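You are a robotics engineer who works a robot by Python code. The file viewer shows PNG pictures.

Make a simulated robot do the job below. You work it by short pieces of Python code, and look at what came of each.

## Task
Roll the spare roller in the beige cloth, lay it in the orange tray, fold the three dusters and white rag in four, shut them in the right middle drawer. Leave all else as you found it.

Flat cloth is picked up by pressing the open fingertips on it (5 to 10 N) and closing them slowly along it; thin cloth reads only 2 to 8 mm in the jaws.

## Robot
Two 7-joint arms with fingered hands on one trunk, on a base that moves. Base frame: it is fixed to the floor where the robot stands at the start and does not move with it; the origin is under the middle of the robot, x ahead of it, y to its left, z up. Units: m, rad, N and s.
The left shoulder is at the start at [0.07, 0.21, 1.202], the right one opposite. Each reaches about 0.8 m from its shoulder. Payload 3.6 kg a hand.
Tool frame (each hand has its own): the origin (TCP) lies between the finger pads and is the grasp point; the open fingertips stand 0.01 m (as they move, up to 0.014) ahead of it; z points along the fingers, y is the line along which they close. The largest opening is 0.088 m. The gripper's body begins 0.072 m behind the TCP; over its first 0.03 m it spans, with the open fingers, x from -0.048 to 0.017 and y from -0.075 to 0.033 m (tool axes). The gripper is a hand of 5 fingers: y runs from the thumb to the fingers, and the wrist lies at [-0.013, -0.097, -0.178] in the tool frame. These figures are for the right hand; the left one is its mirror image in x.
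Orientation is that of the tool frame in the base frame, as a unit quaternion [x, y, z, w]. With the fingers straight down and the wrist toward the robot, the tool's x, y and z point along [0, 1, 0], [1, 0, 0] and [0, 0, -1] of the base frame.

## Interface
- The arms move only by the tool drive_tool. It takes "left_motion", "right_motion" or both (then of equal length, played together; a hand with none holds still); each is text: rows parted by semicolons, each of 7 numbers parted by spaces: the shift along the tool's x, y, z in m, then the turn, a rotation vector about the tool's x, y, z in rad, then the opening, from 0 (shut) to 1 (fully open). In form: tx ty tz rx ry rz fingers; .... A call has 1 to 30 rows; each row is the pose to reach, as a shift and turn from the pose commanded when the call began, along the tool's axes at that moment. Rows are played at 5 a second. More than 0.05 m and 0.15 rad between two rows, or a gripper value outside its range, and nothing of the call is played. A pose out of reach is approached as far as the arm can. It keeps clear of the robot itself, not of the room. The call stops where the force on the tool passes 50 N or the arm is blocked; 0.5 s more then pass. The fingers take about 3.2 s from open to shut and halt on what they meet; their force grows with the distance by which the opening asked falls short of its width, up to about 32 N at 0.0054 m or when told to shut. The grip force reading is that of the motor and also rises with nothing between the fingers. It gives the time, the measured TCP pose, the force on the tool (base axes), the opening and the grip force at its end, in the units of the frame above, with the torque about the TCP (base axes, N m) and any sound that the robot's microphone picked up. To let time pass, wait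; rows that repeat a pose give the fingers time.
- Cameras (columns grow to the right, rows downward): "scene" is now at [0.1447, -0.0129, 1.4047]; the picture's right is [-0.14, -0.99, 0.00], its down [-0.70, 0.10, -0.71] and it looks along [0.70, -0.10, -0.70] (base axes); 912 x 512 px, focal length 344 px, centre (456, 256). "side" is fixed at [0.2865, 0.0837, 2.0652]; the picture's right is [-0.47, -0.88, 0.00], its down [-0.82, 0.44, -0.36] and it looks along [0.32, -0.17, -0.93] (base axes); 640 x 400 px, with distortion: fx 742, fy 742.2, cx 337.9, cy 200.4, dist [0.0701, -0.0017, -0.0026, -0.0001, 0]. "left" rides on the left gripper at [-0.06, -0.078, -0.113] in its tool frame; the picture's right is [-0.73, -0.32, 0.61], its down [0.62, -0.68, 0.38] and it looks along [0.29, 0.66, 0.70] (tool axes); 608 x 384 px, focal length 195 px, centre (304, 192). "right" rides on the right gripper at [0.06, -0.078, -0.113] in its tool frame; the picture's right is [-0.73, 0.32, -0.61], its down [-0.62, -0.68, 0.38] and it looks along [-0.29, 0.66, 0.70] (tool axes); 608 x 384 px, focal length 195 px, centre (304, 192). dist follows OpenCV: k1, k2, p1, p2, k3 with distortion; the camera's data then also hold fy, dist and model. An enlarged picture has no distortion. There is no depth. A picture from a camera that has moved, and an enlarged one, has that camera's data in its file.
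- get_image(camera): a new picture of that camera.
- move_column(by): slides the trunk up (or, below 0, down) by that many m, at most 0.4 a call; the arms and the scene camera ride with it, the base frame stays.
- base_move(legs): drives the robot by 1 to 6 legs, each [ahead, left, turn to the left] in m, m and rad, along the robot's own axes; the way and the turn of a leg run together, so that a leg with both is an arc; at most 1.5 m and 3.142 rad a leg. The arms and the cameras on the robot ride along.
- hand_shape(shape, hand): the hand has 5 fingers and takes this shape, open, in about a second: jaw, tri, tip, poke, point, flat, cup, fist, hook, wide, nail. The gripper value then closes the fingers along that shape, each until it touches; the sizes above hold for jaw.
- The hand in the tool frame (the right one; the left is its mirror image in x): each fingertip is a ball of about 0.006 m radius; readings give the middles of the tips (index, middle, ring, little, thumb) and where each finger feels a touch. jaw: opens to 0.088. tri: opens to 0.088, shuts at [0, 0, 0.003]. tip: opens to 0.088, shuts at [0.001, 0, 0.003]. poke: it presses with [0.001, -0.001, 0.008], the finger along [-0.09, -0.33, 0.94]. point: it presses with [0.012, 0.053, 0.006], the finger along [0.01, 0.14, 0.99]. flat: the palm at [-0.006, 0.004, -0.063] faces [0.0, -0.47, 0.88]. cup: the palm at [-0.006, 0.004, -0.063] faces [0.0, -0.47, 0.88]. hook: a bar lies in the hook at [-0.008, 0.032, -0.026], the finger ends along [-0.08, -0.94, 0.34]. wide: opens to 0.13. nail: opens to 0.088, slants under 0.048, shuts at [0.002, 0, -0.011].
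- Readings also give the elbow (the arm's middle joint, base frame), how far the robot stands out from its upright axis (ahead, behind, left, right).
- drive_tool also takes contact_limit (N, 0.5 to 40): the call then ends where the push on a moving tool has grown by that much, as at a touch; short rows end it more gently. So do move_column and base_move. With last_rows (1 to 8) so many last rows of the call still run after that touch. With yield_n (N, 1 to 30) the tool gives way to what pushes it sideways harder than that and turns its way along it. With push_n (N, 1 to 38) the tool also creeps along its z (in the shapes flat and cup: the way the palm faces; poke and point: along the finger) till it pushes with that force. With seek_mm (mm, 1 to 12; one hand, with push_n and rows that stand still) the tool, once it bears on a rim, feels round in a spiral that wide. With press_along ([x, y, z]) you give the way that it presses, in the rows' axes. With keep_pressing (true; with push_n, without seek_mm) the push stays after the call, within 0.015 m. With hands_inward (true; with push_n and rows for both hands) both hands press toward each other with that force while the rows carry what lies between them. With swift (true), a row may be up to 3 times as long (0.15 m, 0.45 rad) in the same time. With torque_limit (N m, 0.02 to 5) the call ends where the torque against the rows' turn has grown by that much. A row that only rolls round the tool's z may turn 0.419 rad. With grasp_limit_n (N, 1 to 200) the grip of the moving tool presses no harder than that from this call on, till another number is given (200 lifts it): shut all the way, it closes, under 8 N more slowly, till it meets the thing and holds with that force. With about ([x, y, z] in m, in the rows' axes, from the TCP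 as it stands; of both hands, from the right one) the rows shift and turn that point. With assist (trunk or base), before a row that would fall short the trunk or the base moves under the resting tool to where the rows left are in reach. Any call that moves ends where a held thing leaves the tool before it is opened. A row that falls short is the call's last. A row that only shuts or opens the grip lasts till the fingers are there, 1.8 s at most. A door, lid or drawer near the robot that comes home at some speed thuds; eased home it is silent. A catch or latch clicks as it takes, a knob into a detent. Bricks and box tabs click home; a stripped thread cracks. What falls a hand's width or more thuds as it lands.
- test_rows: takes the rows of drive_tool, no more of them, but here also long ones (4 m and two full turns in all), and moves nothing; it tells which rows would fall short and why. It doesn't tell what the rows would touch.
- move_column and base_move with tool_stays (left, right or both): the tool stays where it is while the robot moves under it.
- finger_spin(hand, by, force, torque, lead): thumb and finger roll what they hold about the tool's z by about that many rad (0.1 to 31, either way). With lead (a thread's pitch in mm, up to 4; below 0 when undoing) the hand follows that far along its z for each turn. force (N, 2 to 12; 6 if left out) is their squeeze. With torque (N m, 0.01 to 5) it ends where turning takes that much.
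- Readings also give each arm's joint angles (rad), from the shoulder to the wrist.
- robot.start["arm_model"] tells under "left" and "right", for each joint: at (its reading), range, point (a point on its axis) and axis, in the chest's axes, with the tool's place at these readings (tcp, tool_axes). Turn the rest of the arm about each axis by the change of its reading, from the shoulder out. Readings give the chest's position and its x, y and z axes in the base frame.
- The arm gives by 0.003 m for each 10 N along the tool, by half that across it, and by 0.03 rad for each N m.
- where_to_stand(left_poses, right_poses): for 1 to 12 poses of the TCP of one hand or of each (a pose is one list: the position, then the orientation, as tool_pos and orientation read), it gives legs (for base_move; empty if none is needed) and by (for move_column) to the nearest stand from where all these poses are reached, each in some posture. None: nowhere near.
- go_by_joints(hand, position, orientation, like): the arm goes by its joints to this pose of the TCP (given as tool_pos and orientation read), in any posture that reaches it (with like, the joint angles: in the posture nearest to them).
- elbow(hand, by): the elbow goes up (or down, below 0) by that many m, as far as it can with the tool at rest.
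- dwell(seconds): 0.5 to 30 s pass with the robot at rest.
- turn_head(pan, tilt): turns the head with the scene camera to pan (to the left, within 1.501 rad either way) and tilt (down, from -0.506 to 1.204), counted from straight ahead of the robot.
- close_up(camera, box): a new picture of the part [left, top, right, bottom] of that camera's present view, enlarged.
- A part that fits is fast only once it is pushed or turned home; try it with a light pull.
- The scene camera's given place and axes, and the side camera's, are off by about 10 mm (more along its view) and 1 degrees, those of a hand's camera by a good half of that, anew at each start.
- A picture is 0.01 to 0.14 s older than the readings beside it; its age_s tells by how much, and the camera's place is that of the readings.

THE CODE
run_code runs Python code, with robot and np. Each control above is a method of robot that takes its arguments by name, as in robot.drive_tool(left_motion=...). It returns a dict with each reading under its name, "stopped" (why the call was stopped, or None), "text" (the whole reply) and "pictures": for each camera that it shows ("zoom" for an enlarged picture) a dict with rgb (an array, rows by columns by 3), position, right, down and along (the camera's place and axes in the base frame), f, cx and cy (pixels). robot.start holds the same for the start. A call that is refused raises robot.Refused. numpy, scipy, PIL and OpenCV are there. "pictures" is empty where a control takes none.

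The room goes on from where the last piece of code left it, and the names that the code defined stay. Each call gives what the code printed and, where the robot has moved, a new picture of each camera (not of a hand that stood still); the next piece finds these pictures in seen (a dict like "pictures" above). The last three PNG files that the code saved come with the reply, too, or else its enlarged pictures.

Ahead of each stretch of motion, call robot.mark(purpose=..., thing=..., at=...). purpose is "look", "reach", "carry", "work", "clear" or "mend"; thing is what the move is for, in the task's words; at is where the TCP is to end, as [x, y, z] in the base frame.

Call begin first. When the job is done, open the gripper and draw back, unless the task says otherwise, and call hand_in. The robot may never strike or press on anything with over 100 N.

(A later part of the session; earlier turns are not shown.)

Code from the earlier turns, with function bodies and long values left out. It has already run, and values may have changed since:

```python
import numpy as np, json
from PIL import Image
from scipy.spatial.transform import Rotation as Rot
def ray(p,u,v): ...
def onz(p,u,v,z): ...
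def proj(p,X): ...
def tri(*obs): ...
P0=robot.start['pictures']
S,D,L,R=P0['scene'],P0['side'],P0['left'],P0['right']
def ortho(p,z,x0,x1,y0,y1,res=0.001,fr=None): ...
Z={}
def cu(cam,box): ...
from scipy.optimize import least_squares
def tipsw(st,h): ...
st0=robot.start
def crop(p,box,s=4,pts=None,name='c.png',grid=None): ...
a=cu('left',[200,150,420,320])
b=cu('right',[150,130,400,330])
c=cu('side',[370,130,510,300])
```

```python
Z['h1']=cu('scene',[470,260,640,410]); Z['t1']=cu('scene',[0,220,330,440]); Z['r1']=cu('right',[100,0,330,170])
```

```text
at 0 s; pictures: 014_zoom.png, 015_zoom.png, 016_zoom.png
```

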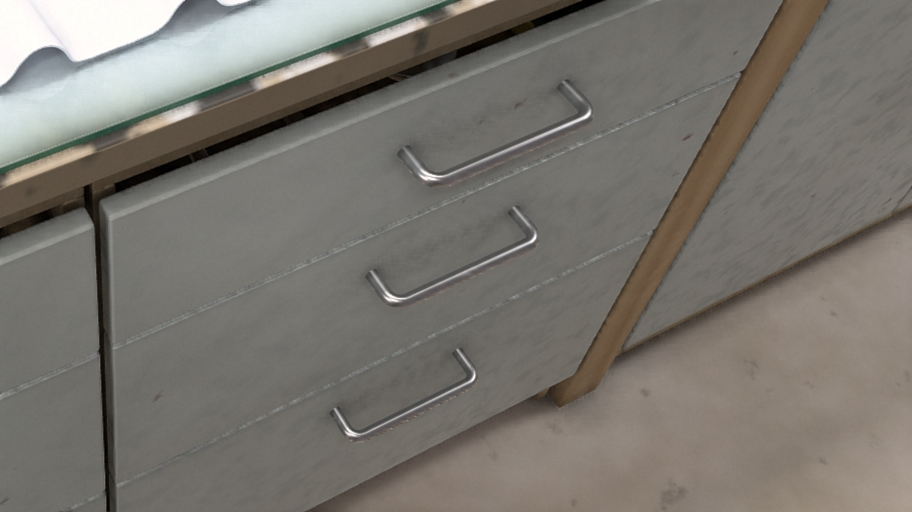

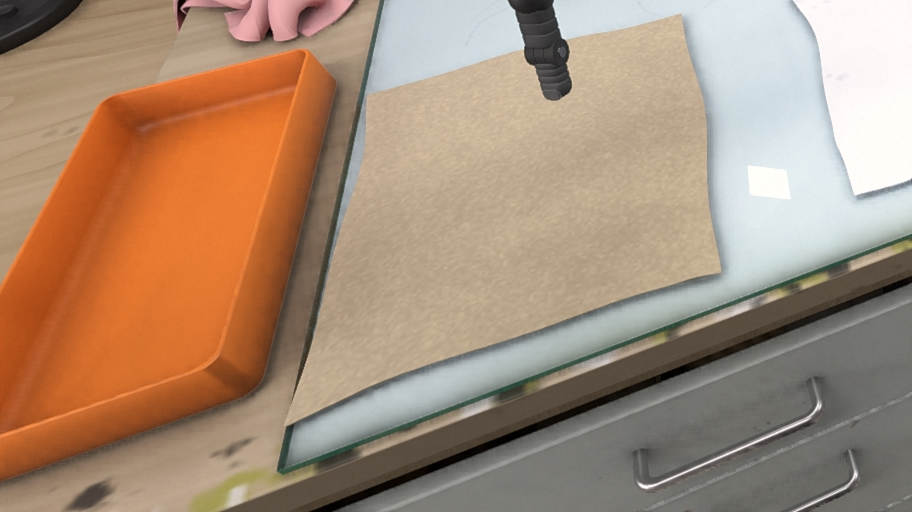

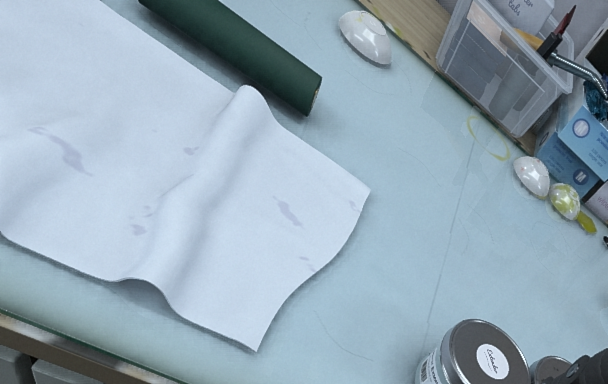

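```python
CAL={c:np.zeros(6) for c in ['scene','side','left','right']}
def fix(p,cam,c=None):
    c=CAL[cam] if c is None else c
    M=np.stack([p['right'],p['down'],p['along']],1).astype(float)
    U,_,Vt=np.linalg.svd(M); M=U@Vt
    M2=M@Rot.from_rotvec(c[3:]).as_matrix()
    q=dict(p); q['position']=np.array(p['position'])+M@c[:3]; q['right'],q['down'],q['along']=M2[:,0],M2[:,1],M2[:,2]
    return q
TL,TR=tipsw(st0,'left'),tipsw(st0,'right')
known=[('scene',Z['a'],TL[0],561,162),('scene',Z['a'],TL[1],507,167),('scene',Z['a'],TL[2],450,162),('scene',Z['a'],TL[4],424,422),
('scene',Z['b'],TR[0],298,204),('scene',Z['b'],TR[1],346,202),('scene',Z['b'],TR[2],391,188),('scene',Z['b'],TR[4],530,404),
('side',Z['c'],TR[0],202,122),
('left',Z['a2'],TL[0],509/2,153/2),('left',Z['a2'],TL[1],465/2,197/2),('left',Z['a2'],TL[2],408/2,229/2),('left',Z['a2'],TL[4],685/2,680/2),
('right',Z['b2'],TR[0],769/2,197/2),('right',Z['b2'],TR[1],811/2,236/2),('right',Z['b2'],TR[2],861/2,265/2),('right',Z['b2'],TR[4],598/2,680/2)]
pts={
'wNL':(1,[('scene',Z['s1'],367,468),('side',Z['d1'],336,380),('left',Z['l1'],395,266)]),
'wNR':(1,[('scene',Z['s1'],759,335),('side',Z['d1'],538,187),('right',Z['r1'],256,352)]),
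'wFL':(1,[('scene',Z['s1'],291,236),('side',Z['d1'],170,205),('left',Z['l1'],238,183)]),
'wFR':(1,[('scene',Z['s1'],630,146),('side',Z['d1'],382,20),('left',Z['l1'],356,26),('right',Z['r1'],371,190)]),
'bFR':(1,[('scene',Z['s1'],167,259),('side',Z['d1'],90,258),('left',Z['a2'],281.5,67)]),
'bNR':(1,[('scene',Z['t1'],721,273),('left',Z['a2'],543.5,303)]),
'rolL':(0,[('scene',Z['s1'],360,168),('side',Z['d1'],193,129),('left',Z['l1'],243,136)]),
'tin':(0,[('scene',S,572.5,188.5),('side',D,430,102.5),('right',Z['b2'],349,57.5)]),
'h2L':(0,[('scene',Z['h1'],371,273),('side',Z['c2'],246,274),('right',Z['b2'],153,191.5)]),
'h2R':(0,[('scene',Z['h1'],514,209),('right',Z['b2'],234.5,215)]),
'h3L':(0,[('scene',Z['h1'],335,410),('side',Z['c2'],227.5,344),('right',Z['b2'],128,220.5)]),
'h3R':(0,[('scene',Z['h1'],458,351),('side',Z['c2'],322.5,256),('right',Z['b2'],195.5,237)]),
'h1L':(0,[('scene',Z['h1'],404,150),('right',Z['b2'],180,162)]),
'h1R':(0,[('scene',Z['h1'],564,83),('right',Z['b2'],274,193.5)]),
}
cams=['scene','side','left','right']
def BA(pts,known,zprior=None):
    names=list(pts)
    X0=[tri(*[(fix(p,c),u,v) for c,p,u,v in pts[n][1]])[0] for n in names]
    x0=np.concatenate([np.concatenate([CAL[c] for c in cams]),[0.91],np.concatenate(X0)])
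    def res(x):
        C={c:x[6*i:6*i+6] for i,c in enumerate(cams)}; z0=x[24]; X=x[25:].reshape(-1,3); r=[]
        for c in cams:
            s=1 if c in('scene','side') else 0.6
            r+=list(C[c][:3]/(np.array([0.007,0.007,0.014])*s)); r+=list(C[c][3:]/(0.012*s))
        for c,p,P_,u,v in known:
            q=fix(p,c,C[c]); d=np.linalg.norm(P_-q['position'])
            r+=list((proj(q,P_)-[u,v])/(p['f']*0.0012/d))
        for n,Xi in zip(names,X):
            for c,p,u,v in pts[n][1]:
                r+=list((proj(fix(p,c,C[c]),Xi)-[u,v])/1.0)
            if pts[n][0]: r.append((Xi[2]-z0)/0.001)
        if zprior: r.append((z0-zprior[0])/zprior[1])
        return np.array(r)
    s=least_squares(res,x0,loss='soft_l1',x_scale=0.01)
    for i,c in enumerate(cams): CAL[c]=s.x[6*i:6*i+6]
    cov=np.linalg.inv(s.jac.T@s.jac)
    print('z0',s.x[24],np.sqrt(cov[24,24]),'rms',np.sqrt(np.mean(s.fun**2)),'max',np.abs(s.fun).max()); print(CAL)
    return dict(zip(names,s.x[25:].reshape(-1,3))),s.x[24]
PT,z0=BA(pts,known)
for k,v in PT.items(): print(k,v)
```

```text
z0 0.9189983822504492 0.002254667928491336 rms 0.4872784253288623 max 2.0920655942106583
{'scene': array([-0.0146, -0.0027,  0.0138, -0.0031, -0.0026,  0.0071]), 'side': array([ 0.0012,  0.008 , -0.012 ,  0.001 , -0.0013,  0.0083]), 'left': array([ 0.0044, -0.0001, -0.0002,  0.0011,  0.0006,  0.0008]), 'right': array([-0.0005,  0.0005,  0.0105, -0.0051, -0.0023,  0.0021])}
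wNL [0.5396 0.1048 0.9192]
wNR [ 0.6219 -0.1747  0.9189]
wFL [0.7905 0.1775 0.9191]
wFR [ 0.8805 -0.12    0.9192]
bFR [0.7759 0.2739 0.9188]
bNR [0.4856 0.1933 0.9187]
rolL [0.8485 0.1202 0.9409]
tin [ 0.7295 -0.3258  0.9837]
h2L [ 0.6243 -0.2623  0.5773]
h2R [ 0.6643 -0.3962  0.5795]
h3L [ 0.6239 -0.2633  0.3378]
h3R [ 0.6568 -0.3929  0.3539]
h1L [ 0.6254 -0.2629  0.736 ]
h1R [ 0.6653 -0.3964  0.7386]
at 0 s; pictures: none, as the robot has not moved
```

```python
ZT=0.916
e=[onz(fix(Z['t1'],'scene'),280,469,ZT),onz(fix(Z['t1'],'scene'),910,236,ZT),onz(fix(Z['h1'],'scene'),0,168,ZT),onz(fix(Z['h1'],'scene'),470,2,ZT),onz(fix(Z['b'],'scene'),910,238,ZT),onz(fix(Z['c2'],'side'),353,106,ZT),onz(fix(Z['c2'],'side'),82.5,378,ZT)]
e=np.array(e); print(e)
k=np.polyfit(e[:,1],e[:,0],1); print(k, np.polyval(k,e[:,1])-e[:,0])
TH=np.arctan(-k[0]); print('heading',TH)
# bench frame: origin on the glass front edge nearest to the world origin; x into the bench, y left
RB=Rot.from_euler('z',TH).as_matrix(); OB=RB[:,0]*k[1]*np.cos(TH)
def b2w(p): return np.asarray(p,float)@RB.T+OB
def w2b(p): return (np.asarray(p,float)-OB)@RB
print(OB)
from PIL import ImageDraw
def top(p,x0=-0.1,x1=0.75,y0=-0.7,y1=0.6,z=0.919,res=0.001,name='top.png',marks=None,step=0.1):
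    a=ortho(p,z,x0,x1,y0,y1,res,b2w); im=Image.fromarray(a); d=ImageDraw.Draw(im,'RGBA')
    for x in np.arange(np.ceil(x0/step-1e-6)*step,x1,step):
        r=(x1-x)/res; d.line([0,r,im.width,r],fill=(255,0,0,50)); d.text((2,r-11),f'{x:.2f}',fill=(255,0,0,255))
    for y in np.arange(np.ceil(y0/step-1e-6)*step,y1+1e-9,step):
        c=(y1-y)/res; d.line([c,0,c,im.height],fill=(255,0,0,50)); d.text((c+2,2),f'{y:.2f}',fill=(255,0,0,255))
    if marks is not None:
        for m in marks:
            c,r=(y1-m[1])/res,(x1-m[0])/res; d.ellipse([c-3,r-3,c+3,r+3],outline=(0,0,255,255))
    if name: im.save(name)
    return im
top(fix(S,'scene'),name='t1.png'); top(fix(D,'side'),name='t2.png')
for kk,v in PT.items(): print(kk,w2b(v))
# the base seen by the hand cameras
for uv in [(0,322),(30,333),(48,345),(55,358),(50,380)]: print('R',onz(fix(R,'right'),*uv,0.2),onz(fix(R,'right'),*uv,0.3))
for uv in [(530,378),(560,360),(605,343)]: print('L',onz(fix(L,'left'),*uv,0.2),onz(fix(L,'left'),*uv,0.3))
```

```text
[[ 0.39    0.4265  0.916 ]
 [ 0.4991  0.0646  0.916 ]
 [ 0.5166  0.0128  0.916 ]
 [ 0.594  -0.2611  0.916 ]
 [ 0.8036 -0.9038  0.916 ]
 [ 0.6186 -0.3153  0.916 ]
 [ 0.5346 -0.0468  0.916 ]]
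[-0.3108  0.5198] [-0.0027  0.0007 -0.0008  0.0069 -0.0029 -0.0008 -0.0003]
heading 0.3013151767507654
[0.474  0.1473 0.    ]
wNL [ 0.05   -0.06    0.9192]
wNR [ 0.0456 -0.3514  0.9189]
wFL [ 0.3112 -0.0651  0.9191]
wFR [ 0.3088 -0.3759  0.9192]
bFR [0.3258 0.0313 0.9188]
bNR [0.0247 0.0404 0.9187]
rolL [ 0.3495 -0.1371  0.9409]
tin [ 0.1035 -0.5277  0.9837]
h2L [ 0.022  -0.4358  0.5773]
h2R [ 0.0204 -0.5755  0.5795]
h3L [ 0.0212 -0.4366  0.3378]
h3R [ 0.0142 -0.5702  0.3539]
h1L [ 0.0228 -0.4367  0.736 ]
h1R [ 0.0213 -0.576   0.7386]
R [ 0.2427 -0.0171  0.2   ] [ 0.259  -0.0397  0.3   ]
R [ 0.2424 -0.0928  0.2   ] [ 0.2588 -0.1082  0.3   ]
R [ 0.2321 -0.1519  0.2   ] [ 0.2494 -0.1618  0.3   ]
R [ 0.2124 -0.1918  0.2   ] [ 0.2316 -0.1979  0.3   ]
R [ 0.17   -0.2231  0.2   ] [ 0.1933 -0.2262  0.3   ]
L [0.2346 0.1771 0.2   ] [0.2555 0.1746 0.3   ]
L [0.2488 0.0812 0.2   ] [0.2683 0.088  0.3   ]
L [ 0.2517 -0.0327  0.2   ] [ 0.2709 -0.0148  0.3   ]
at 0 s; pictures: t1.png, t2.png
```

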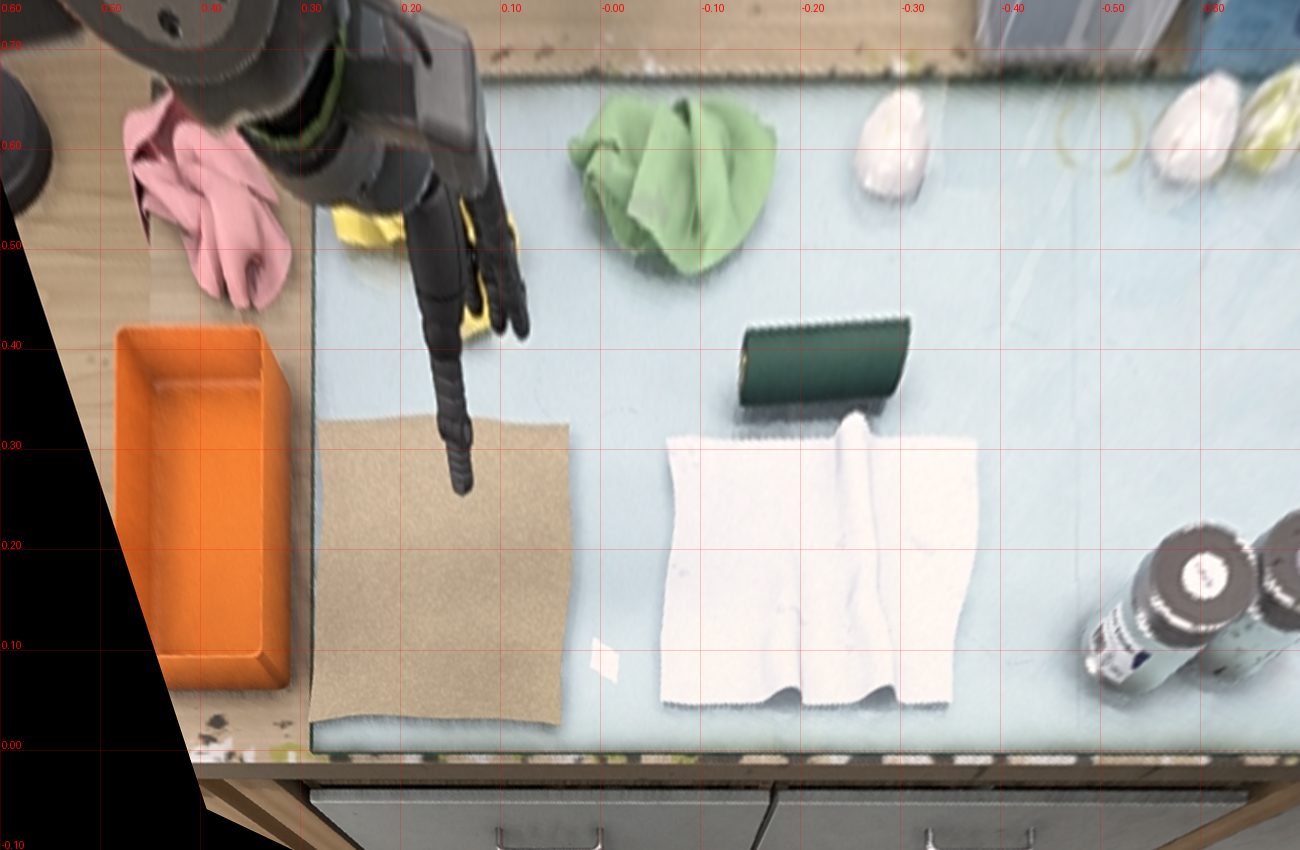

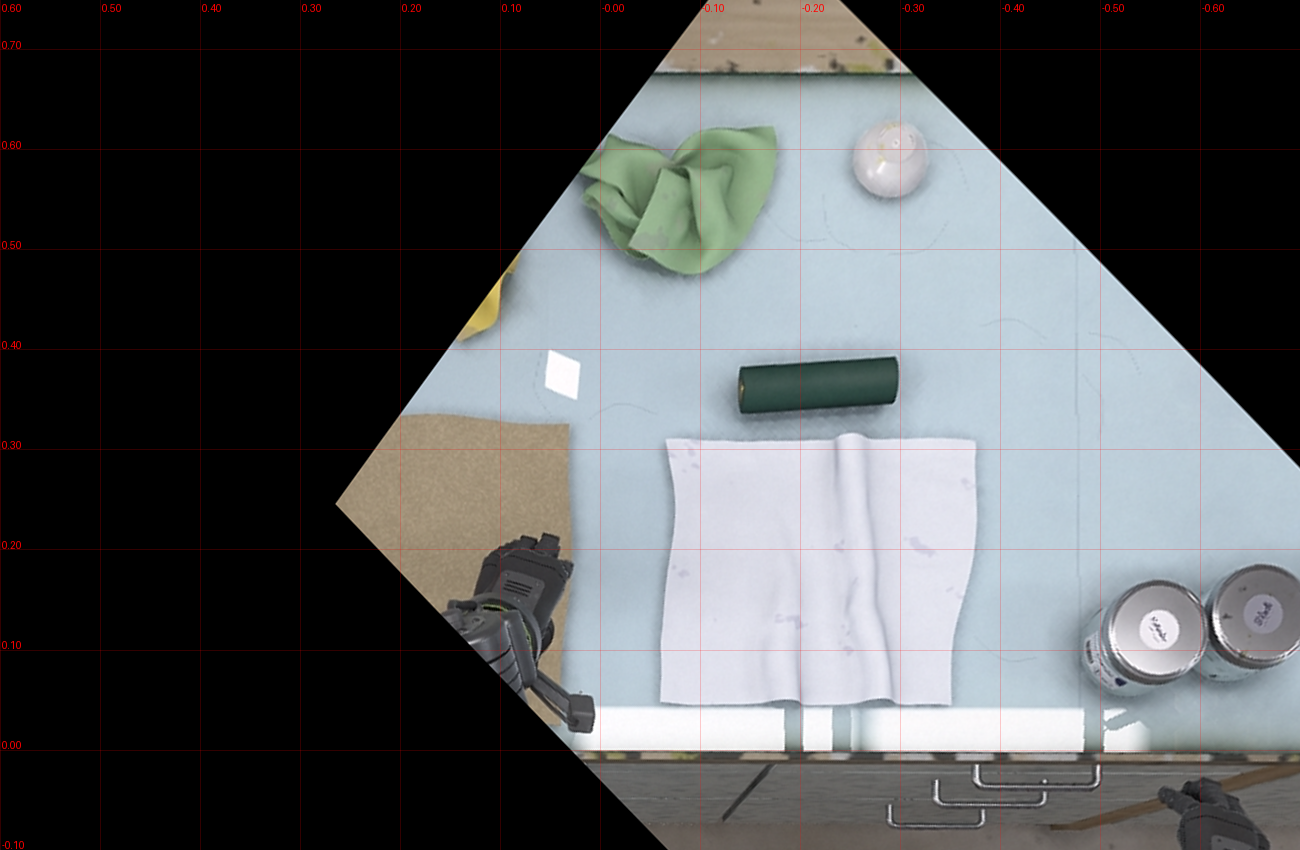

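```python
AM=robot.start['arm_model']
def fk(h,q,full=False):
    m=AM[h]; Rm=np.eye(3); t=np.zeros(3); P=[];A=[]
    for i in range(7):
        a=np.array(m['axis'][i]); a=a/np.linalg.norm(a); p=np.array(m['point'][i])
        P.append(Rm@p+t);A.append(Rm@a)
        Ri=Rot.from_rotvec(a*(q[i]-m['at'][i])).as_matrix()
        t=t+Rm@(p-Ri@p); Rm=Rm@Ri
    T=Rm@np.array(m['tcp'])+t; Rt=Rm@np.array(m['tool_axes']).T
    return (T,Rt,np.array(P),np.array(A)) if full else (T,Rt)
def ik(h,p,Rt,q0,it=60,mid=0.02):
    rg=np.array(AM[h]['range']); q=np.array(q0,float); c=rg.mean(1); hw=(rg[:,1]-rg[:,0])/2
    for k in range(it):
        T,Rc,P,A=fk(h,q,True)
        e=np.r_[p-T,0.25*Rot.from_matrix(Rt@Rc.T).as_rotvec()]
        J=np.r_[np.cross(A,T-P).T,0.25*A.T]
        Ji=J.T@np.linalg.inv(J@J.T+1e-4*np.eye(6))
        u=(q-c)/hw
        dq=Ji@e+(np.eye(7)-Ji@J)@(-mid*5*u**5)*(k<it-5)
        dq*=min(1,0.3/ (np.abs(dq).max()+1e-9))
        q=np.clip(q+dq,rg[:,0]+0.03,rg[:,1]-0.03)
    T,Rc=fk(h,q)
    return q,np.linalg.norm(p-T),np.linalg.norm(Rot.from_matrix(Rt@Rc.T).as_rotvec())
R0=np.array([[0,1,0],[1,0,0],[0,0,-1.]]).T
def ori(yaw=0,pitch=0,roll=0):
    # bench axes. yaw: about z; pitch>0: fingertips lean away from the wrist (forward); roll>0: fingertips lean to the left
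    return Rot.from_euler('z',yaw,degrees=True).as_matrix()@Rot.from_euler('y',-pitch,degrees=True).as_matrix()@Rot.from_euler('x',roll,degrees=True).as_matrix()@R0
def chk(h,poses,base,q0=None,cz=1.2014,hd=0):
    q=np.array(st[h+'_joint angles'] if q0 is None else q0); Rb=Rot.from_euler('z',hd).as_matrix()
    for p,Rt in poses:
        pc=Rb.T@(np.array(p)-np.array([base[0]+0.006,base[1],cz]))
        q,ep,er=ik(h,pc,Rb.T@Rt,q)
        el=Rb@fk(h,q,True)[2][3]+np.array([base[0]+0.006,base[1],cz])
        print(h,np.round(p,3),'err',round(ep,4),round(er,3),'q',q.round(2),'elbow',el.round(2))
    return q
st=robot.start
base=(-0.36,0.08)
q=chk('right',[((0.355,-0.215,1.0),ori()),((0.355,-0.215,0.935),ori()),((0.15,0.16,0.94),ori()),((0.05,0.06,0.925),ori()),((0.2,0.06,0.95),ori())],base)
q=chk('left',[((0.05,0.26,0.925),ori()),((0.2,0.26,0.95),ori()),((0.1,0.16,0.93),ori(0,28)),((0.35,0.16,0.93),ori(0,28)),((0.33,0.16,0.94),ori(0,0)),((0.215,0.38,0.94),ori(-90)),],base)
q=chk('left',[((0.33,0.16,0.94),ori(0,0)),((0.215,0.38,0.94),ori(45)),((0.215,0.38,0.94),ori(90)),],base)
q=chk('right',[((0.33,0.16,0.94),ori(0,0)),((0.215,0.38,0.94),ori(45)),((0.215,0.38,0.94),ori(90)),],base)
```

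```text
right [ 0.355 -0.215  1.   ] err 0.0782 0.135 q [-1.12  2.54  0.68  1.03 -1.16  0.56 -2.74] elbow [-0.04 -0.29  1.3 ]
right [ 0.355 -0.215  0.935] err 0.1327 0.221 q [-1.12  2.54  0.58  1.04 -1.15  0.4  -2.68] elbow [-0.04 -0.29  1.29]
right [0.15 0.16 0.94] err 0.2548 1.54 q [-1.05  2.54  0.64  2.05  0.88 -0.91 -2.97] elbow [-0.05 -0.29  1.31]
right [0.05  0.06  0.925] err 0.1381 1.23 q [-0.98  2.54  0.55  2.37  0.68 -0.99 -2.97] elbow [-0.06 -0.29  1.33]
right [0.2  0.06 0.95] err 0.2082 1.348 q [-0.92  2.54  0.29  1.99  0.63 -0.5  -2.97] elbow [-0.07 -0.3   1.33]
left [0.05  0.26  0.925] err 0.0 0.0 q [ 1.44  1.08 -1.86  2.44  0.56 -1.31  1.57] elbow [-0.12  0.55  1.17]
left [0.2  0.26 0.95] err 0.0 0.0 q [ 1.49  0.86 -1.71  1.89  0.84 -1.12  1.24] elbow [-0.07  0.51  1.18]
left [0.1  0.16 0.93] err 0.0 0.0 q [ 0.17  0.41 -0.78  2.31 -0.44 -1.37  0.86] elbow [-0.22  0.39  0.92]
left [0.35 0.16 0.93] err 0.0 0.0 q [ 0.76  0.2  -0.73  1.32 -0.13 -0.92  0.83] elbow [-0.06  0.33  1.  ]
left [0.33 0.16 0.94] err 0.0 0.0 q [ 1.17  0.26 -1.11  1.1   0.63 -1.21  0.78] elbow [-0.    0.35  1.1 ]
left [0.215 0.38  0.94 ] err 0.0 0.0 q [ 1.36  0.83 -1.48  0.99  2.14 -1.37 -1.51] elbow [-0.06  0.5   1.16]
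left [0.33 0.16 0.94] err 0.0 0.0 q [ 1.46  0.31 -1.67  1.1   1.   -0.99  1.  ] elbow [0.01 0.36 1.17]
left [0.215 0.38  0.94 ] err 0.0 0.0 q [ 1.67  0.86 -1.98  1.72  0.92 -1.34  1.82] elbow [-0.07  0.51  1.21]
left [0.215 0.38  0.94 ] err 0.0025 0.012 q [ 1.91  0.45 -2.46  1.39  1.58 -1.38  2.41] elbow [-0.01  0.41  1.27]
right [0.33 0.16 0.94] err 0.3479 0.632 q [-1.12  2.54  1.    1.4  -2.01  0.9  -1.47] elbow [-0.04 -0.28  1.3 ]
right [0.215 0.38  0.94 ] err 0.4568 0.829 q [-1.12  2.54  1.13  1.63 -2.19  0.73 -1.69] elbow [-0.04 -0.28  1.31]
right [0.215 0.38  0.94 ] err 0.4857 1.025 q [-1.12  2.54  1.54  1.46 -1.11  0.54 -2.97] elbow [-0.04 -0.28  1.32]
at 0 s; pictures: none, as the robot has not moved
```

```python
rng=np.random.default_rng(0)
def margin(h,q):
    rg=np.array(AM[h]['range']); return np.minimum(q-rg[:,0],rg[:,1]-q).min()
def sols(h,p,Rt,base,cz=1.2014,n=25):
    rg=np.array(AM[h]['range']); out=[]
    pc=np.array(p)-np.array([base[0]+0.006,base[1],cz])
    for i in range(n):
        q,ep,er=ik(h,pc,Rt,rng.uniform(rg[:,0],rg[:,1]),it=80)
        if ep<0.001 and er<0.01 and not any(np.abs(q-o).max()<0.25 for o in out): out.append(q)
    return sorted(out,key=lambda q:-margin(h,q))
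for q in sols('right',(0.355,-0.215,1.0),ori(),base): print(q.round(2),margin('right',q).round(2))
print()
for q in sols('left',(0.355,0.375,1.0),ori(),base): print(q.round(2),margin('left',q).round(2))
```

```text
[ 1.39  0.64 -1.29  0.99  1.13 -1.03  0.37] 0.38
[ 1.83  0.57 -2.27  0.99  1.82 -0.64  0.42] 0.3
[ 1.55  0.66 -1.62  0.99 -1.8   0.91 -2.72] 0.28
[ 1.78 -0.23  2.14  0.99 -1.53 -0.79 -0.9 ] 0.17
[ 1.14  0.49 -0.63  0.99  0.7  -1.25  0.19] 0.16
[ 1.7  -0.27  1.96  0.99  1.76  0.88  2.25] 0.13
[ 1.64 -0.29  1.82  0.99 -1.27 -0.95 -0.87] 0.11
[ 1.5  -0.3   1.53  0.99 -1.06 -1.07 -0.8 ] 0.1
[ 1.04  0.26 -0.12  0.99  0.3  -1.38 -0.05] 0.04

[ 1.55  0.66 -1.62  0.99  1.34 -0.91  0.43] 0.51
[ 1.2   0.55 -0.82  0.99  0.83 -1.19  0.25] 0.22
[ 1.73 -0.26  2.01  0.99  1.72  0.86  2.25] 0.14
[ 1.67 -0.28  1.88  0.99 -1.32 -0.92 -0.88] 0.12
at 0 s; pictures: none, as the robot has not moved
```

```python
qa=np.array(st['right_joint angles']); cz=1.26
qb,ep,er=ik('right',np.array([0.33,-0.215,1.05])-np.array([base[0]+0.006,base[1],cz]),ori(),[1.55,0.66,-1.62,0.99,1.34,-0.91,0.43]); print(qb,ep,er)
for s in np.linspace(0,1,11):
    T,Rt,P,A=fk('right',qa+(qb-qa)*s,True); o=np.array([base[0]+0.006,base[1],cz])
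    print(round(s,1),(T+o).round(2),'z',Rt[:,2].round(2),'cam',(T+o+Rt@[0.06,-0.078,-0.113]).round(2),'wrist',(P[5]+o).round(2),'elb',(P[3]+o).round(2))
qm=np.array([1.55,0.66,-1.62,1.5,1.0,-1.0,0.8])
for cz in [1.2,1.27,1.34]:
    print('cz',cz)
    for y in [0.0,0.1,0.2,0.3]:
        row=[]
        for x in [0.3,0.35,0.4,0.5,0.6,0.7,0.75,0.8]:
            q,ep,er=ik('left',np.array([x,y,0.925-cz]),ori(),qm,it=80)
            row.append('  -- ' if ep>0.002 or er>0.01 else f'{margin("left",q):5.2f}')
        print(y,' '.join(row))
```

```text
[ 1.4736  0.7559 -1.5111  1.1756  1.2058 -0.9584  0.5196] 1.3735504990795702e-15 4.627429898157154e-15
0.0 [ 0.13 -0.23  1.21] z [ 0.  0. -1.] cam [ 0.05 -0.17  1.32] wrist [ 0.03 -0.25  1.39] elb [-0.23 -0.38  1.43]
0.1 [ 0.14 -0.24  1.24] z [ 0.15  0.58 -0.8 ] cam [ 0.07 -0.23  1.37] wrist [ 0.02 -0.31  1.38] elb [-0.25 -0.41  1.39]
0.2 [ 0.17 -0.26  1.29] z [ 0.41  0.86 -0.29] cam [ 0.09 -0.32  1.4 ] wrist [ 0.02 -0.37  1.36] elb [-0.27 -0.42  1.35]
0.3 [ 0.2  -0.32  1.32] z [0.64 0.71 0.28] cam [ 0.1  -0.42  1.38] wrist [ 0.02 -0.41  1.33] elb [-0.27 -0.43  1.31]
0.4 [ 0.23 -0.39  1.32] z [0.76 0.24 0.6 ] cam [ 0.11 -0.48  1.31] wrist [ 0.03 -0.43  1.29] elb [-0.26 -0.44  1.27]
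0.5 [ 0.26 -0.44  1.27] z [ 0.79 -0.29  0.54] cam [ 0.13 -0.5   1.23] wrist [ 0.06 -0.43  1.24] elb [-0.24 -0.43  1.23]
0.6 [ 0.29 -0.46  1.2 ] z [ 0.76 -0.63  0.16] cam [ 0.15 -0.46  1.15] wrist [ 0.09 -0.41  1.21] elb [-0.2  -0.42  1.21]
0.7 [ 0.32 -0.43  1.13] z [ 0.66 -0.68 -0.31] cam [ 0.17 -0.39  1.11] wrist [ 0.13 -0.38  1.19] elb [-0.16 -0.4   1.2 ]
0.8 [ 0.33 -0.36  1.08] z [ 0.48 -0.51 -0.71] cam [ 0.2 -0.3  1.1] wrist [ 0.17 -0.33  1.19] elb [-0.12 -0.38  1.2 ]
0.9 [ 0.34 -0.29  1.05] z [ 0.25 -0.25 -0.94] cam [ 0.23 -0.22  1.12] wrist [ 0.21 -0.28  1.2 ] elb [-0.08 -0.35  1.21]
1.0 [ 0.33 -0.21  1.05] z [-0. -0. -1.] cam [ 0.25 -0.15  1.16] wrist [ 0.23 -0.23  1.23] elb [-0.04 -0.32  1.24]
cz 1.2
0.0  0.03  0.07  0.11  0.18  0.27  0.41   --    -- 
0.1   --    --   0.04  0.18  0.30  0.43  0.16   -- 
0.2   --    --   0.05  0.26  0.37  0.48  0.46   -- 
0.3   --    --   0.13  0.44  0.49  0.55  0.16   -- 
cz 1.27
0.0   --    --   0.03  0.15  0.29  0.29   --    -- 
0.1   --    --    --   0.19  0.35  0.54   --    -- 
0.2   --   0.04  0.18  0.32  0.45  0.60   --    -- 
0.3   --   0.11  0.25  0.55  0.60  0.68   --    -- 
cz 1.34
0.0   --    --    --   0.16  0.38   --    --    -- 
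0.1   --    --   0.05  0.25  0.44  0.45   --    -- 
0.2  0.12  0.23  0.29  0.42  0.57  0.60   --    -- 
0.3  0.19  0.29  0.42  0.66  0.73  0.44   --    --
at 0 s; pictures: none, as the robot has not moved
```

```python
st=dict(robot.start)
def upd(r,show=True):
    global st
    st.update({k:v for k,v in r.items() if k!='pictures'})
    if show: rep(r)
    return r
def pose(h):
    return w2b(st[h+'_tool_pos']), RB.T@Rot.from_quat(st[h+'_orientation']).as_matrix()
def ypr(Rm): 
    a=Rot.from_matrix(Rm@R0.T).as_euler('ZYX',degrees=True); return np.array([a[0],-a[1],a[2]]).round(1)
def basep():
    x,y,t=st['robot x, y, heading']; p=w2b([x,y,0]); return np.array([p[0],p[1],t-TH])
def rep(r=None):
    s=f"t={st['clock']:.1f} stop={st.get('stopped')} base={basep().round(3)} cz={st['chest position'][2]:.3f}"
    for h in ['left','right']:
        p,Rm=pose(h); s+=f"\n  {h[0].upper()} p={p.round(4)} ypr={ypr(Rm)} w={st[h+'_width']:.4f} g={st[h+'_gripper_force']} F={(RB.T@np.array(st[h+'_ft_force'])).round(1)} q={np.round(st[h+'_joint angles'],2).tolist()}"
    print(s)
    if r is not None:
        ks=('clock','left_tool','left_ori','left_ft','left_wrist','left_width','left_grip','left_shape','left_fingert','left_joint','left_elbow','right_tool','right_ori','right_ft','right_wrist','right_width','right_grip','right_shape','right_fingert','right_joint','right_elbow','trunk travel','robot x','stands out','chest','head pan')
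        ex=[l for l in r.get('text','').split('\n') if l.strip() and not l.startswith(ks)]
        if ex: print('  |',' | '.join(ex))
def mark(purpose,thing,at): robot.mark(purpose=purpose,thing=thing,at=[float(round(v,4)) for v in b2w(at)])
def leg_to(x,y,hd=0.0,frm=None):
    b=basep() if frm is None else frm; dth=hd-b[2]; d=np.array([x-b[0],y-b[1]]); a=b[2]+dth/2
    v=np.array([[np.cos(a),np.sin(a)],[-np.sin(a),np.cos(a)]])@d/np.sinc(dth/2/np.pi)
    return [float(v[0]),float(v[1]),float(dth)]
mark('reach','spare roller',(0.355,-0.215,0.94))
lg=leg_to(-0.40,0.10); print(lg)
r=upd(robot.base_move(legs=[lg]))
print(r['text'])
```

```text
[0.08464624091203046, 0.11612991556649035, 0.3023151767507654]
t=2.2 stop=None base=[-0.395  0.103 -0.002] cz=1.201
  L p=[0.1307 0.3146 1.1144] ypr=[-0.  -0.1  0.1] w=0.0876 g=0.1 F=[0.3 0.9 0. ] q=[2.14, 0.98, -1.97, 2.01, 1.33, -1.18, 1.09]
  R p=[ 0.0902 -0.2131  1.1504] ypr=[-0.  -0.1  0.1] w=0.0876 g=0.0 F=[-0.1 -0.2  0.1] q=[-0.2, 2.14, 0.32, 2.05, -1.47, 0.88, -2.37]
clock: 2.2
left_tool_pos: [0.5055, 0.4865, 1.1144]
left_orientation: [0.593, 0.805, 0.0, -0.001]
left_ft_force: [0.0, 0.9, 0.0]
left_wrist_torque: [-0.1, 0.0, -0.07]
left_width: 0.0876
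left_gripper_force: 0.1
left_shape: jaw
left_fingertips: [[-0.0049, 0.0492, 0.0022], [0.0083, 0.0504, 0.0034], [0.0229, 0.0501, 0.0001], [0.036, 0.048, -0.0159], [-0.0001, -0.0508, 0.0008]]
left_joint angles: [2.145, 0.981, -1.967, 2.014, 1.326, -1.182, 1.089]
left_elbow: [0.16, 0.627, 1.297]
right_tool_pos: [0.6234, -0.0294, 1.1504]
right_orientation: [0.593, 0.805, 0.0, -0.001]
right_ft_force: [0.0, -0.2, 0.1]
right_wrist_torque: [0.03, 0.0, 0.01]
right_width: 0.0876
right_gripper_force: 0.0
right_shape: jaw
right_fingertips: [[0.0052, 0.0492, 0.002], [-0.0088, 0.0499, 0.0034], [-0.0233, 0.0509, -0.0003], [-0.0363, 0.0476, -0.0155], [0.0008, -0.0505, 0.002]]
right_joint angles: [-0.195, 2.143, 0.319, 2.049, -1.471, 0.878, -2.367]
right_elbow: [0.329, -0.277, 1.367]
trunk travel left (down, up): [-0.737, 0.203]
robot x, y, heading: [0.0664, 0.1284, 0.299]
stands out: [0.59, 0.27, 0.52, 0.54]
chest position: [0.0689, 0.1261, 1.2014]
chest axes: [[0.955, 0.2967, -0.0018], [-0.2967, 0.955, 0.0009], [0.002, -0.0003, 1.0]]
head pan, tilt: [-0.136, 0.778]
at 2 s; pictures: scene, right, left, side
```

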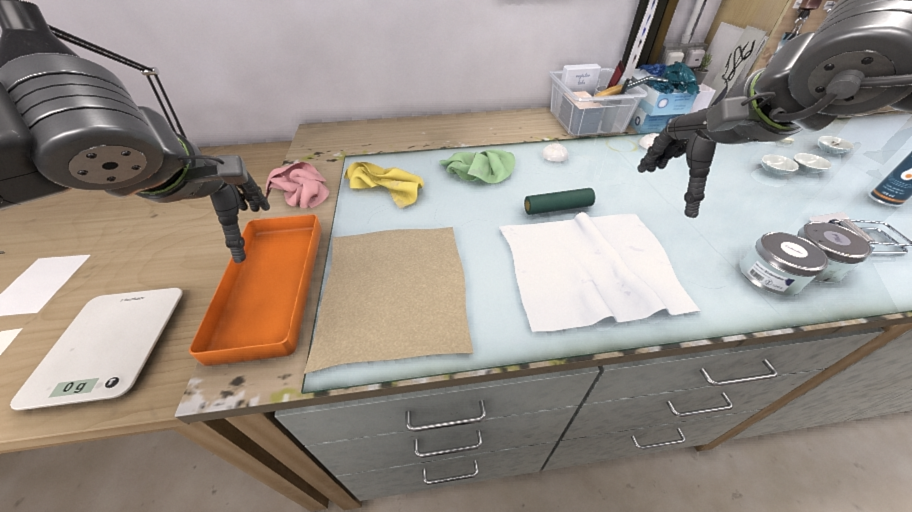

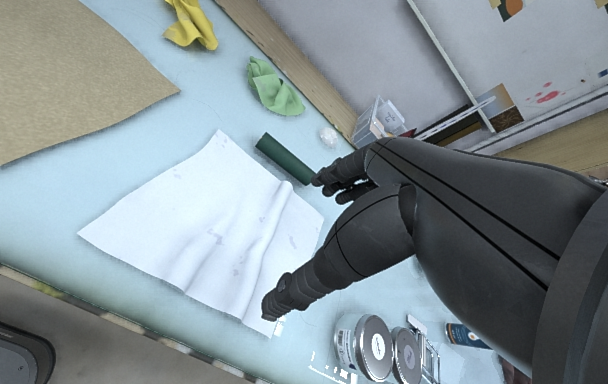

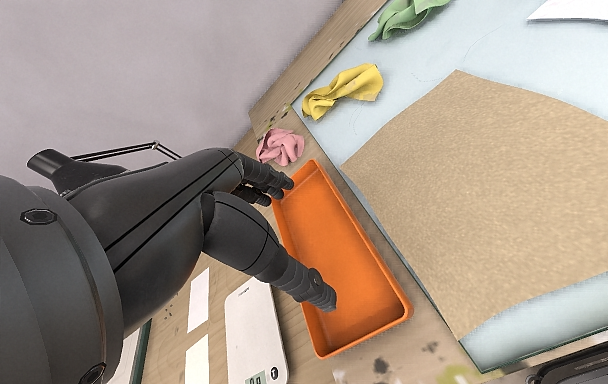

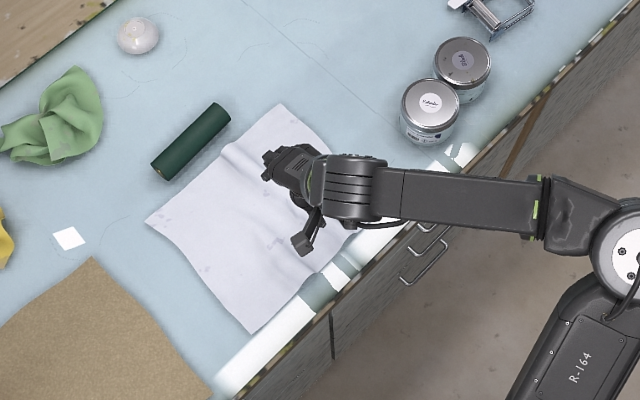

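```python
def basep():
    p=w2b(st['chest position']); ax=np.array(st['chest axes'][0]); return np.array([p[0],p[1],np.arctan2(ax[1],ax[0])-TH])
def pic(cam): return fix(robot.get_image(camera=cam)['pictures'][cam],cam)
def zoomb(cam,pts_b,pad=15):
    p=pic(cam); uv=proj(p,b2w(np.array(pts_b))); H,W=p['rgb'].shape[:2]
    box=[max(0,uv[:,0].min()-pad),max(0,uv[:,1].min()-pad),min(W,uv[:,0].max()+pad),min(H,uv[:,1].max()+pad)]
    return fix(cu(cam,box),cam)
def rect(x0,x1,y0,y1,z=0.919): return [(x0,y0,z),(x0,y1,z),(x1,y0,z),(x1,y1,z)]
def pb(p,u,v,z=0.919): return w2b(onz(p,u,v,z))
def trib(*obs):
    X,e=tri(*obs); return w2b(X),e
S1=fix(seen['scene'],'scene');D1=fix(seen['side'],'side');L1=fix(seen['left'],'left');R1=fix(seen['right'],'right')
top(S1,name='t1.png',marks=[w2b(PT[k]) for k in ['wNL','wNR','wFL','wFR','bFR','bNR']])
zr=zoomb('side',rect(0.3,0.41,-0.31,-0.12),5); Image.fromarray(zr['rgb']).save('zr.png')
zs=zoomb('scene',rect(0.3,0.43,-0.31,-0.12),5); Image.fromarray(zs['rgb']).save('zs.png')
print(basep())
```

```text
[-0.3932  0.1    -0.0001]
at 2 s; pictures: t1.png, zr.png, zs.png
```

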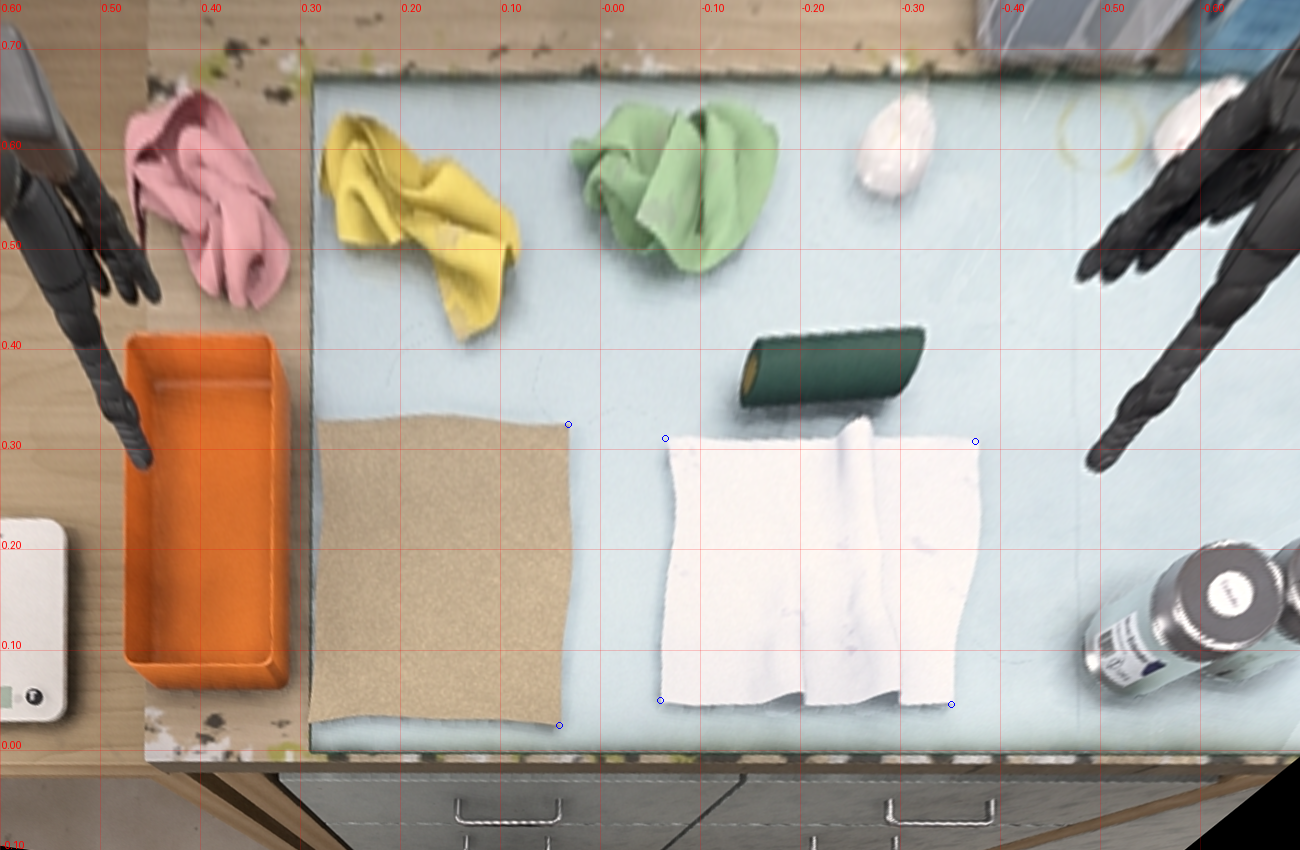

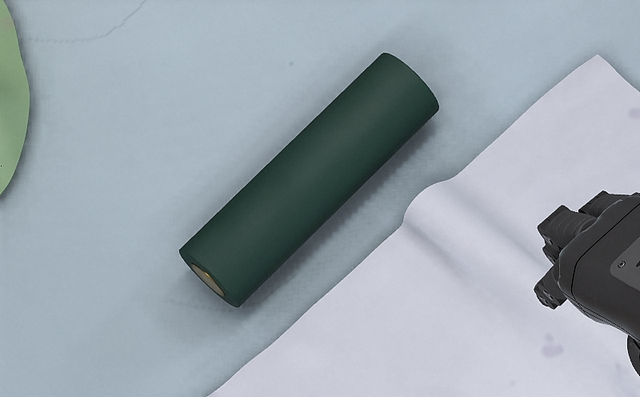

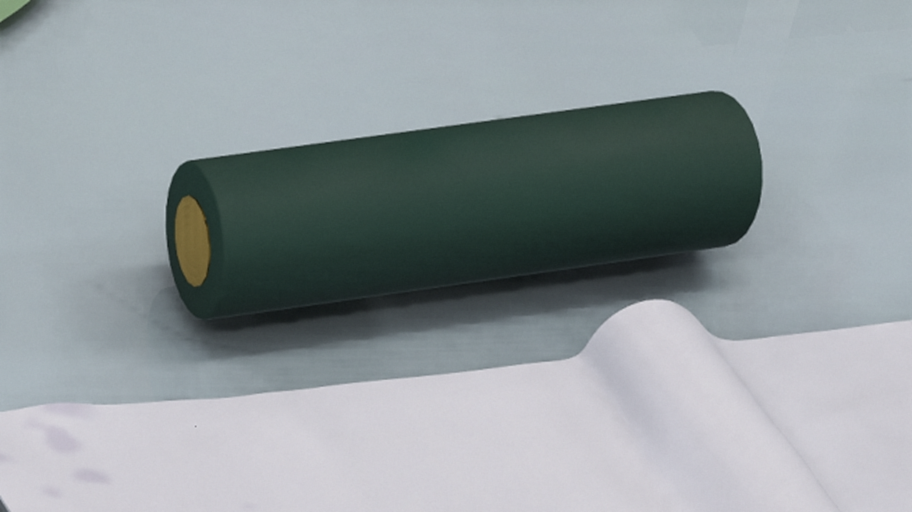

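```python
print(trib((zr,208,280),(zs,192,241)))
c=[pb(zr,*uv,0.939) for uv in [(180,252),(238,308),(385,53),(439,106)]]; print(np.array(c))
e0=(c[0]+c[1])/2; e1=(c[2]+c[3])/2; print(e0,e1,np.linalg.norm(c[0]-c[1]),np.linalg.norm(e0-e1),(e0+e1)/2,np.degrees(np.arctan2(e1[0]-e0[0],e0[1]-e1[1])))
from scipy.interpolate import PchipInterpolator
def mkpath(start,wps,ds=0.04,da=0.13,ease=True):
    """start=(p,R,g); wps=list of (p,R,g) or (p,R,g,nrows). Smooth path through the waypoints; returns list of (p,R,g) rows"""
    P=[np.array(start[0],float)]+[np.array(w[0],float) for w in wps]
    Rs=[start[1]]+[w[1] for w in wps]; G=[start[2]]+[w[2] for w in wps]
    rv=[Rot.from_matrix(Rs[0].T@x).as_rotvec() for x in Rs]
    n=[]
    for i,w in enumerate(wps):
        if len(w)>3: n.append(w[3])
        else: n.append(max(1,int(np.ceil(max(np.linalg.norm(P[i+1]-P[i])/ds,Rot.from_matrix(Rs[i].T@Rs[i+1]).magnitude()/da)-1e-6))))
    T=np.r_[0,np.cumsum(n)]
    Y=np.c_[np.array(P),np.array(rv)]
    f=PchipInterpolator(T,Y,axis=0)
    out=[]
    for t in range(1,T[-1]+1):
        y=f(t); out.append((y[:3],Rs[0]@Rot.from_rotvec(y[3:]).as_matrix(),float(np.interp(t,T,G))))
    return out
CMD={}
def cur(h):
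    p,Rm=pose(h)
    if h in CMD and CMD[h][0] is not None and np.linalg.norm(CMD[h][0]-p)<0.004 and Rot.from_matrix(CMD[h][1].T@Rm).magnitude()<0.03: return CMD[h]
    return (p,Rm,CMD[h][2] if h in CMD else 1.0)
def txt(c0,rows):
    return '; '.join(' '.join(f'{v:.5f}' for v in np.r_[c0[1].T@(p-c0[0]),Rot.from_matrix(c0[1].T@Rm).as_rotvec(),np.clip(g,0,1)]) for p,Rm,g in rows)
def maxstep(c0,rows):
    a=[c0]+list(rows)
    return max(np.linalg.norm(a[i+1][0]-a[i][0]) for i in range(len(rows))),max(Rot.from_matrix(a[i].__getitem__(1).T@a[i+1][1]).magnitude() for i in range(len(rows)))
def meas(h):
    p,Rm=pose(h); return (p,Rm,CMD[h][2] if h in CMD else 1.0)
def plan(L=None,R=None,ds=0.04,da=0.13):
    W={h:w for h,w in (('left',L),('right',R)) if w}
    for k in range(12):
        WW={h:[tuple(x) for x in w] for h,w in W.items()}
        if len(W)==2 and len(L)==len(R):
            for i in range(len(L)):
                ns=[]
                for h in W:
                    a=meas(h) if i==0 else W[h][i-1]; b=W[h][i]
                    ns.append(b[3] if len(b)>3 else max(1,int(np.ceil(max(np.linalg.norm(np.array(b[0])-np.array(a[0]))/ds,Rot.from_matrix(a[1].T@b[1]).magnitude()/da)-1e-6))))
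                for h in W: WW[h][i]=tuple(W[h][i][:3])+(max(ns),)
        rows={h:mkpath(meas(h),w,ds,da) for h,w in WW.items()}
        ms=[maxstep(meas(h),rw) for h,rw in rows.items()]
        if max(m[0] for m in ms)<0.0495 and max(m[1] for m in ms)<0.148: break
        ds*=0.92; da*=0.92
    n=max(len(x) for x in rows.values())
    for h in rows: rows[h]=rows[h]+[rows[h][-1]]*(n-len(rows[h]))
    return rows
def test(L=None,R=None,**k):
    rows=plan(L,R,**k); n=len(next(iter(rows.values()))); idx=np.unique(np.linspace(0,n-1,min(n,30)).round().astype(int))
    r=robot.test_rows(**{h+'_motion':txt(meas(h),[rw[i] for i in idx]) for h,rw in rows.items()}); print(n,'rows:',r['text'])
def play(rows,show=True,**kw):
    n=len(next(iter(rows.values()))); nc=int(np.ceil(n/30)); edges=np.linspace(0,n,nc+1).round().astype(int)
    for a,b in zip(edges[:-1],edges[1:]):
        r=robot.drive_tool(**{h+'_motion':txt(meas(h),rw[a:b]) for h,rw in rows.items()},**kw)
        for h,rw in rows.items(): CMD[h]=rw[b-1]
        upd(r,False)
        if r['stopped']: break
    if show: rep(r)
    return r
def go(L=None,R=None,ds=0.04,da=0.13,show=True,**kw): return play(plan(L,R,ds,da),show,**kw)
def op(w): return float(np.clip(w/0.088,0,1))
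def quat(Rm): return Rot.from_matrix(RB@Rm).as_quat().tolist()
base=(-0.40,0.10)
qg=chk('right',[((0.33,-0.212,1.02),ori(3.5,20)),((0.356,-0.212,0.934),ori(3.5,20)),((0.15,0.16,0.94),ori(0,0)),((0.05,0.06,0.925),ori())],base,q0=qb)
```

```text
(array([ 0.3494, -0.1377,  0.9401]), [0.0003, 0.0003])
[[ 0.3724 -0.1378  0.939 ]
 [ 0.3272 -0.1381  0.939 ]
 [ 0.3826 -0.2898  0.939 ]
 [ 0.3386 -0.2884  0.939 ]]
[ 0.3498 -0.138   0.939 ] [ 0.3606 -0.2891  0.939 ] 0.045198818422697316 0.15153900133429188 [ 0.3552 -0.2135  0.939 ] 4.0798532884208445
right [ 0.33  -0.212  1.02 ] err 0.0 0.0 q [ 1.34  0.82 -1.34  1.22  0.96 -0.66  0.54] elbow [-0.1  -0.32  1.16]
right [ 0.356 -0.212  0.934] err 0.0 0.0 q [ 1.19  0.65 -1.26  0.91  0.97 -0.48  0.38] elbow [-0.08 -0.27  1.11]
right [0.15 0.16 0.94] err 0.0 0.0 q [ 1.62  0.13 -1.9   1.56  0.94 -1.22  1.65] elbow [-0.02 -0.12  1.21]
right [0.05  0.06  0.925] err 0.0 0.0 q [ 1.73  0.43 -2.09  2.15  0.78 -1.29  1.96] elbow [-0.04 -0.21  1.23]
at 2 s; pictures: none, as the robot has not moved
```

```python
qg=chk('right',[((0.335,-0.214,1.03),ori(4,12)),((0.355,-0.2135,0.938),ori(4,12))],base,q0=qb)
qpre=chk('right',[((0.335,-0.214,1.03),ori(4,12))],base,q0=qb)
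mark('reach','spare roller',(0.355,-0.2135,0.938))
r=upd(robot.go_by_joints(hand='right',position=b2w((0.335,-0.214,1.03)).tolist(),orientation=quat(ori(4,12)),like=qpre.tolist()))
test(R=[((0.355,-0.2135,0.938),ori(4,12),op(0.064))])
```

```text
right [ 0.335 -0.214  1.03 ] err 0.0 0.0 q [ 1.42  0.74 -1.34  1.05  1.17 -0.8   0.32] elbow [-0.08 -0.29  1.17]
right [ 0.355 -0.214  0.938] err 0.0 0.0 q [ 1.25  0.58 -1.24  0.77  1.16 -0.64  0.16] elbow [-0.07 -0.25  1.13]
right [ 0.335 -0.214  1.03 ] err 0.0 0.0 q [ 1.42  0.74 -1.34  1.05  1.17 -0.8   0.32] elbow [-0.08 -0.29  1.17]
t=6.3 stop=None base=[-0.392  0.101 -0.   ] cz=1.201
  L p=[0.1313 0.3154 1.1138] ypr=[-0.  -0.2  0. ] w=0.0876 g=0.0 F=[ 0.2  0.2 -0.6] q=[2.15, 0.98, -1.97, 2.02, 1.33, -1.18, 1.09]
  R p=[ 0.3354 -0.214   1.0298] ypr=[ 4.2 11.9  0.1] w=0.0879 g=0.1 F=[-0.   0.3  0.3] q=[1.39, 0.75, -1.28, 1.09, 1.13, -0.83, 0.33]
3 rows: every row is in reach
right fingertips at the last pose, as now bent (base frame): [[0.919, 0.071, 0.946], [0.926, 0.058, 0.946], [0.93, 0.045, 0.949], [0.93, 0.031, 0.964], [0.831, 0.031, 0.927]]
at 6 s; pictures: scene, right, side
```

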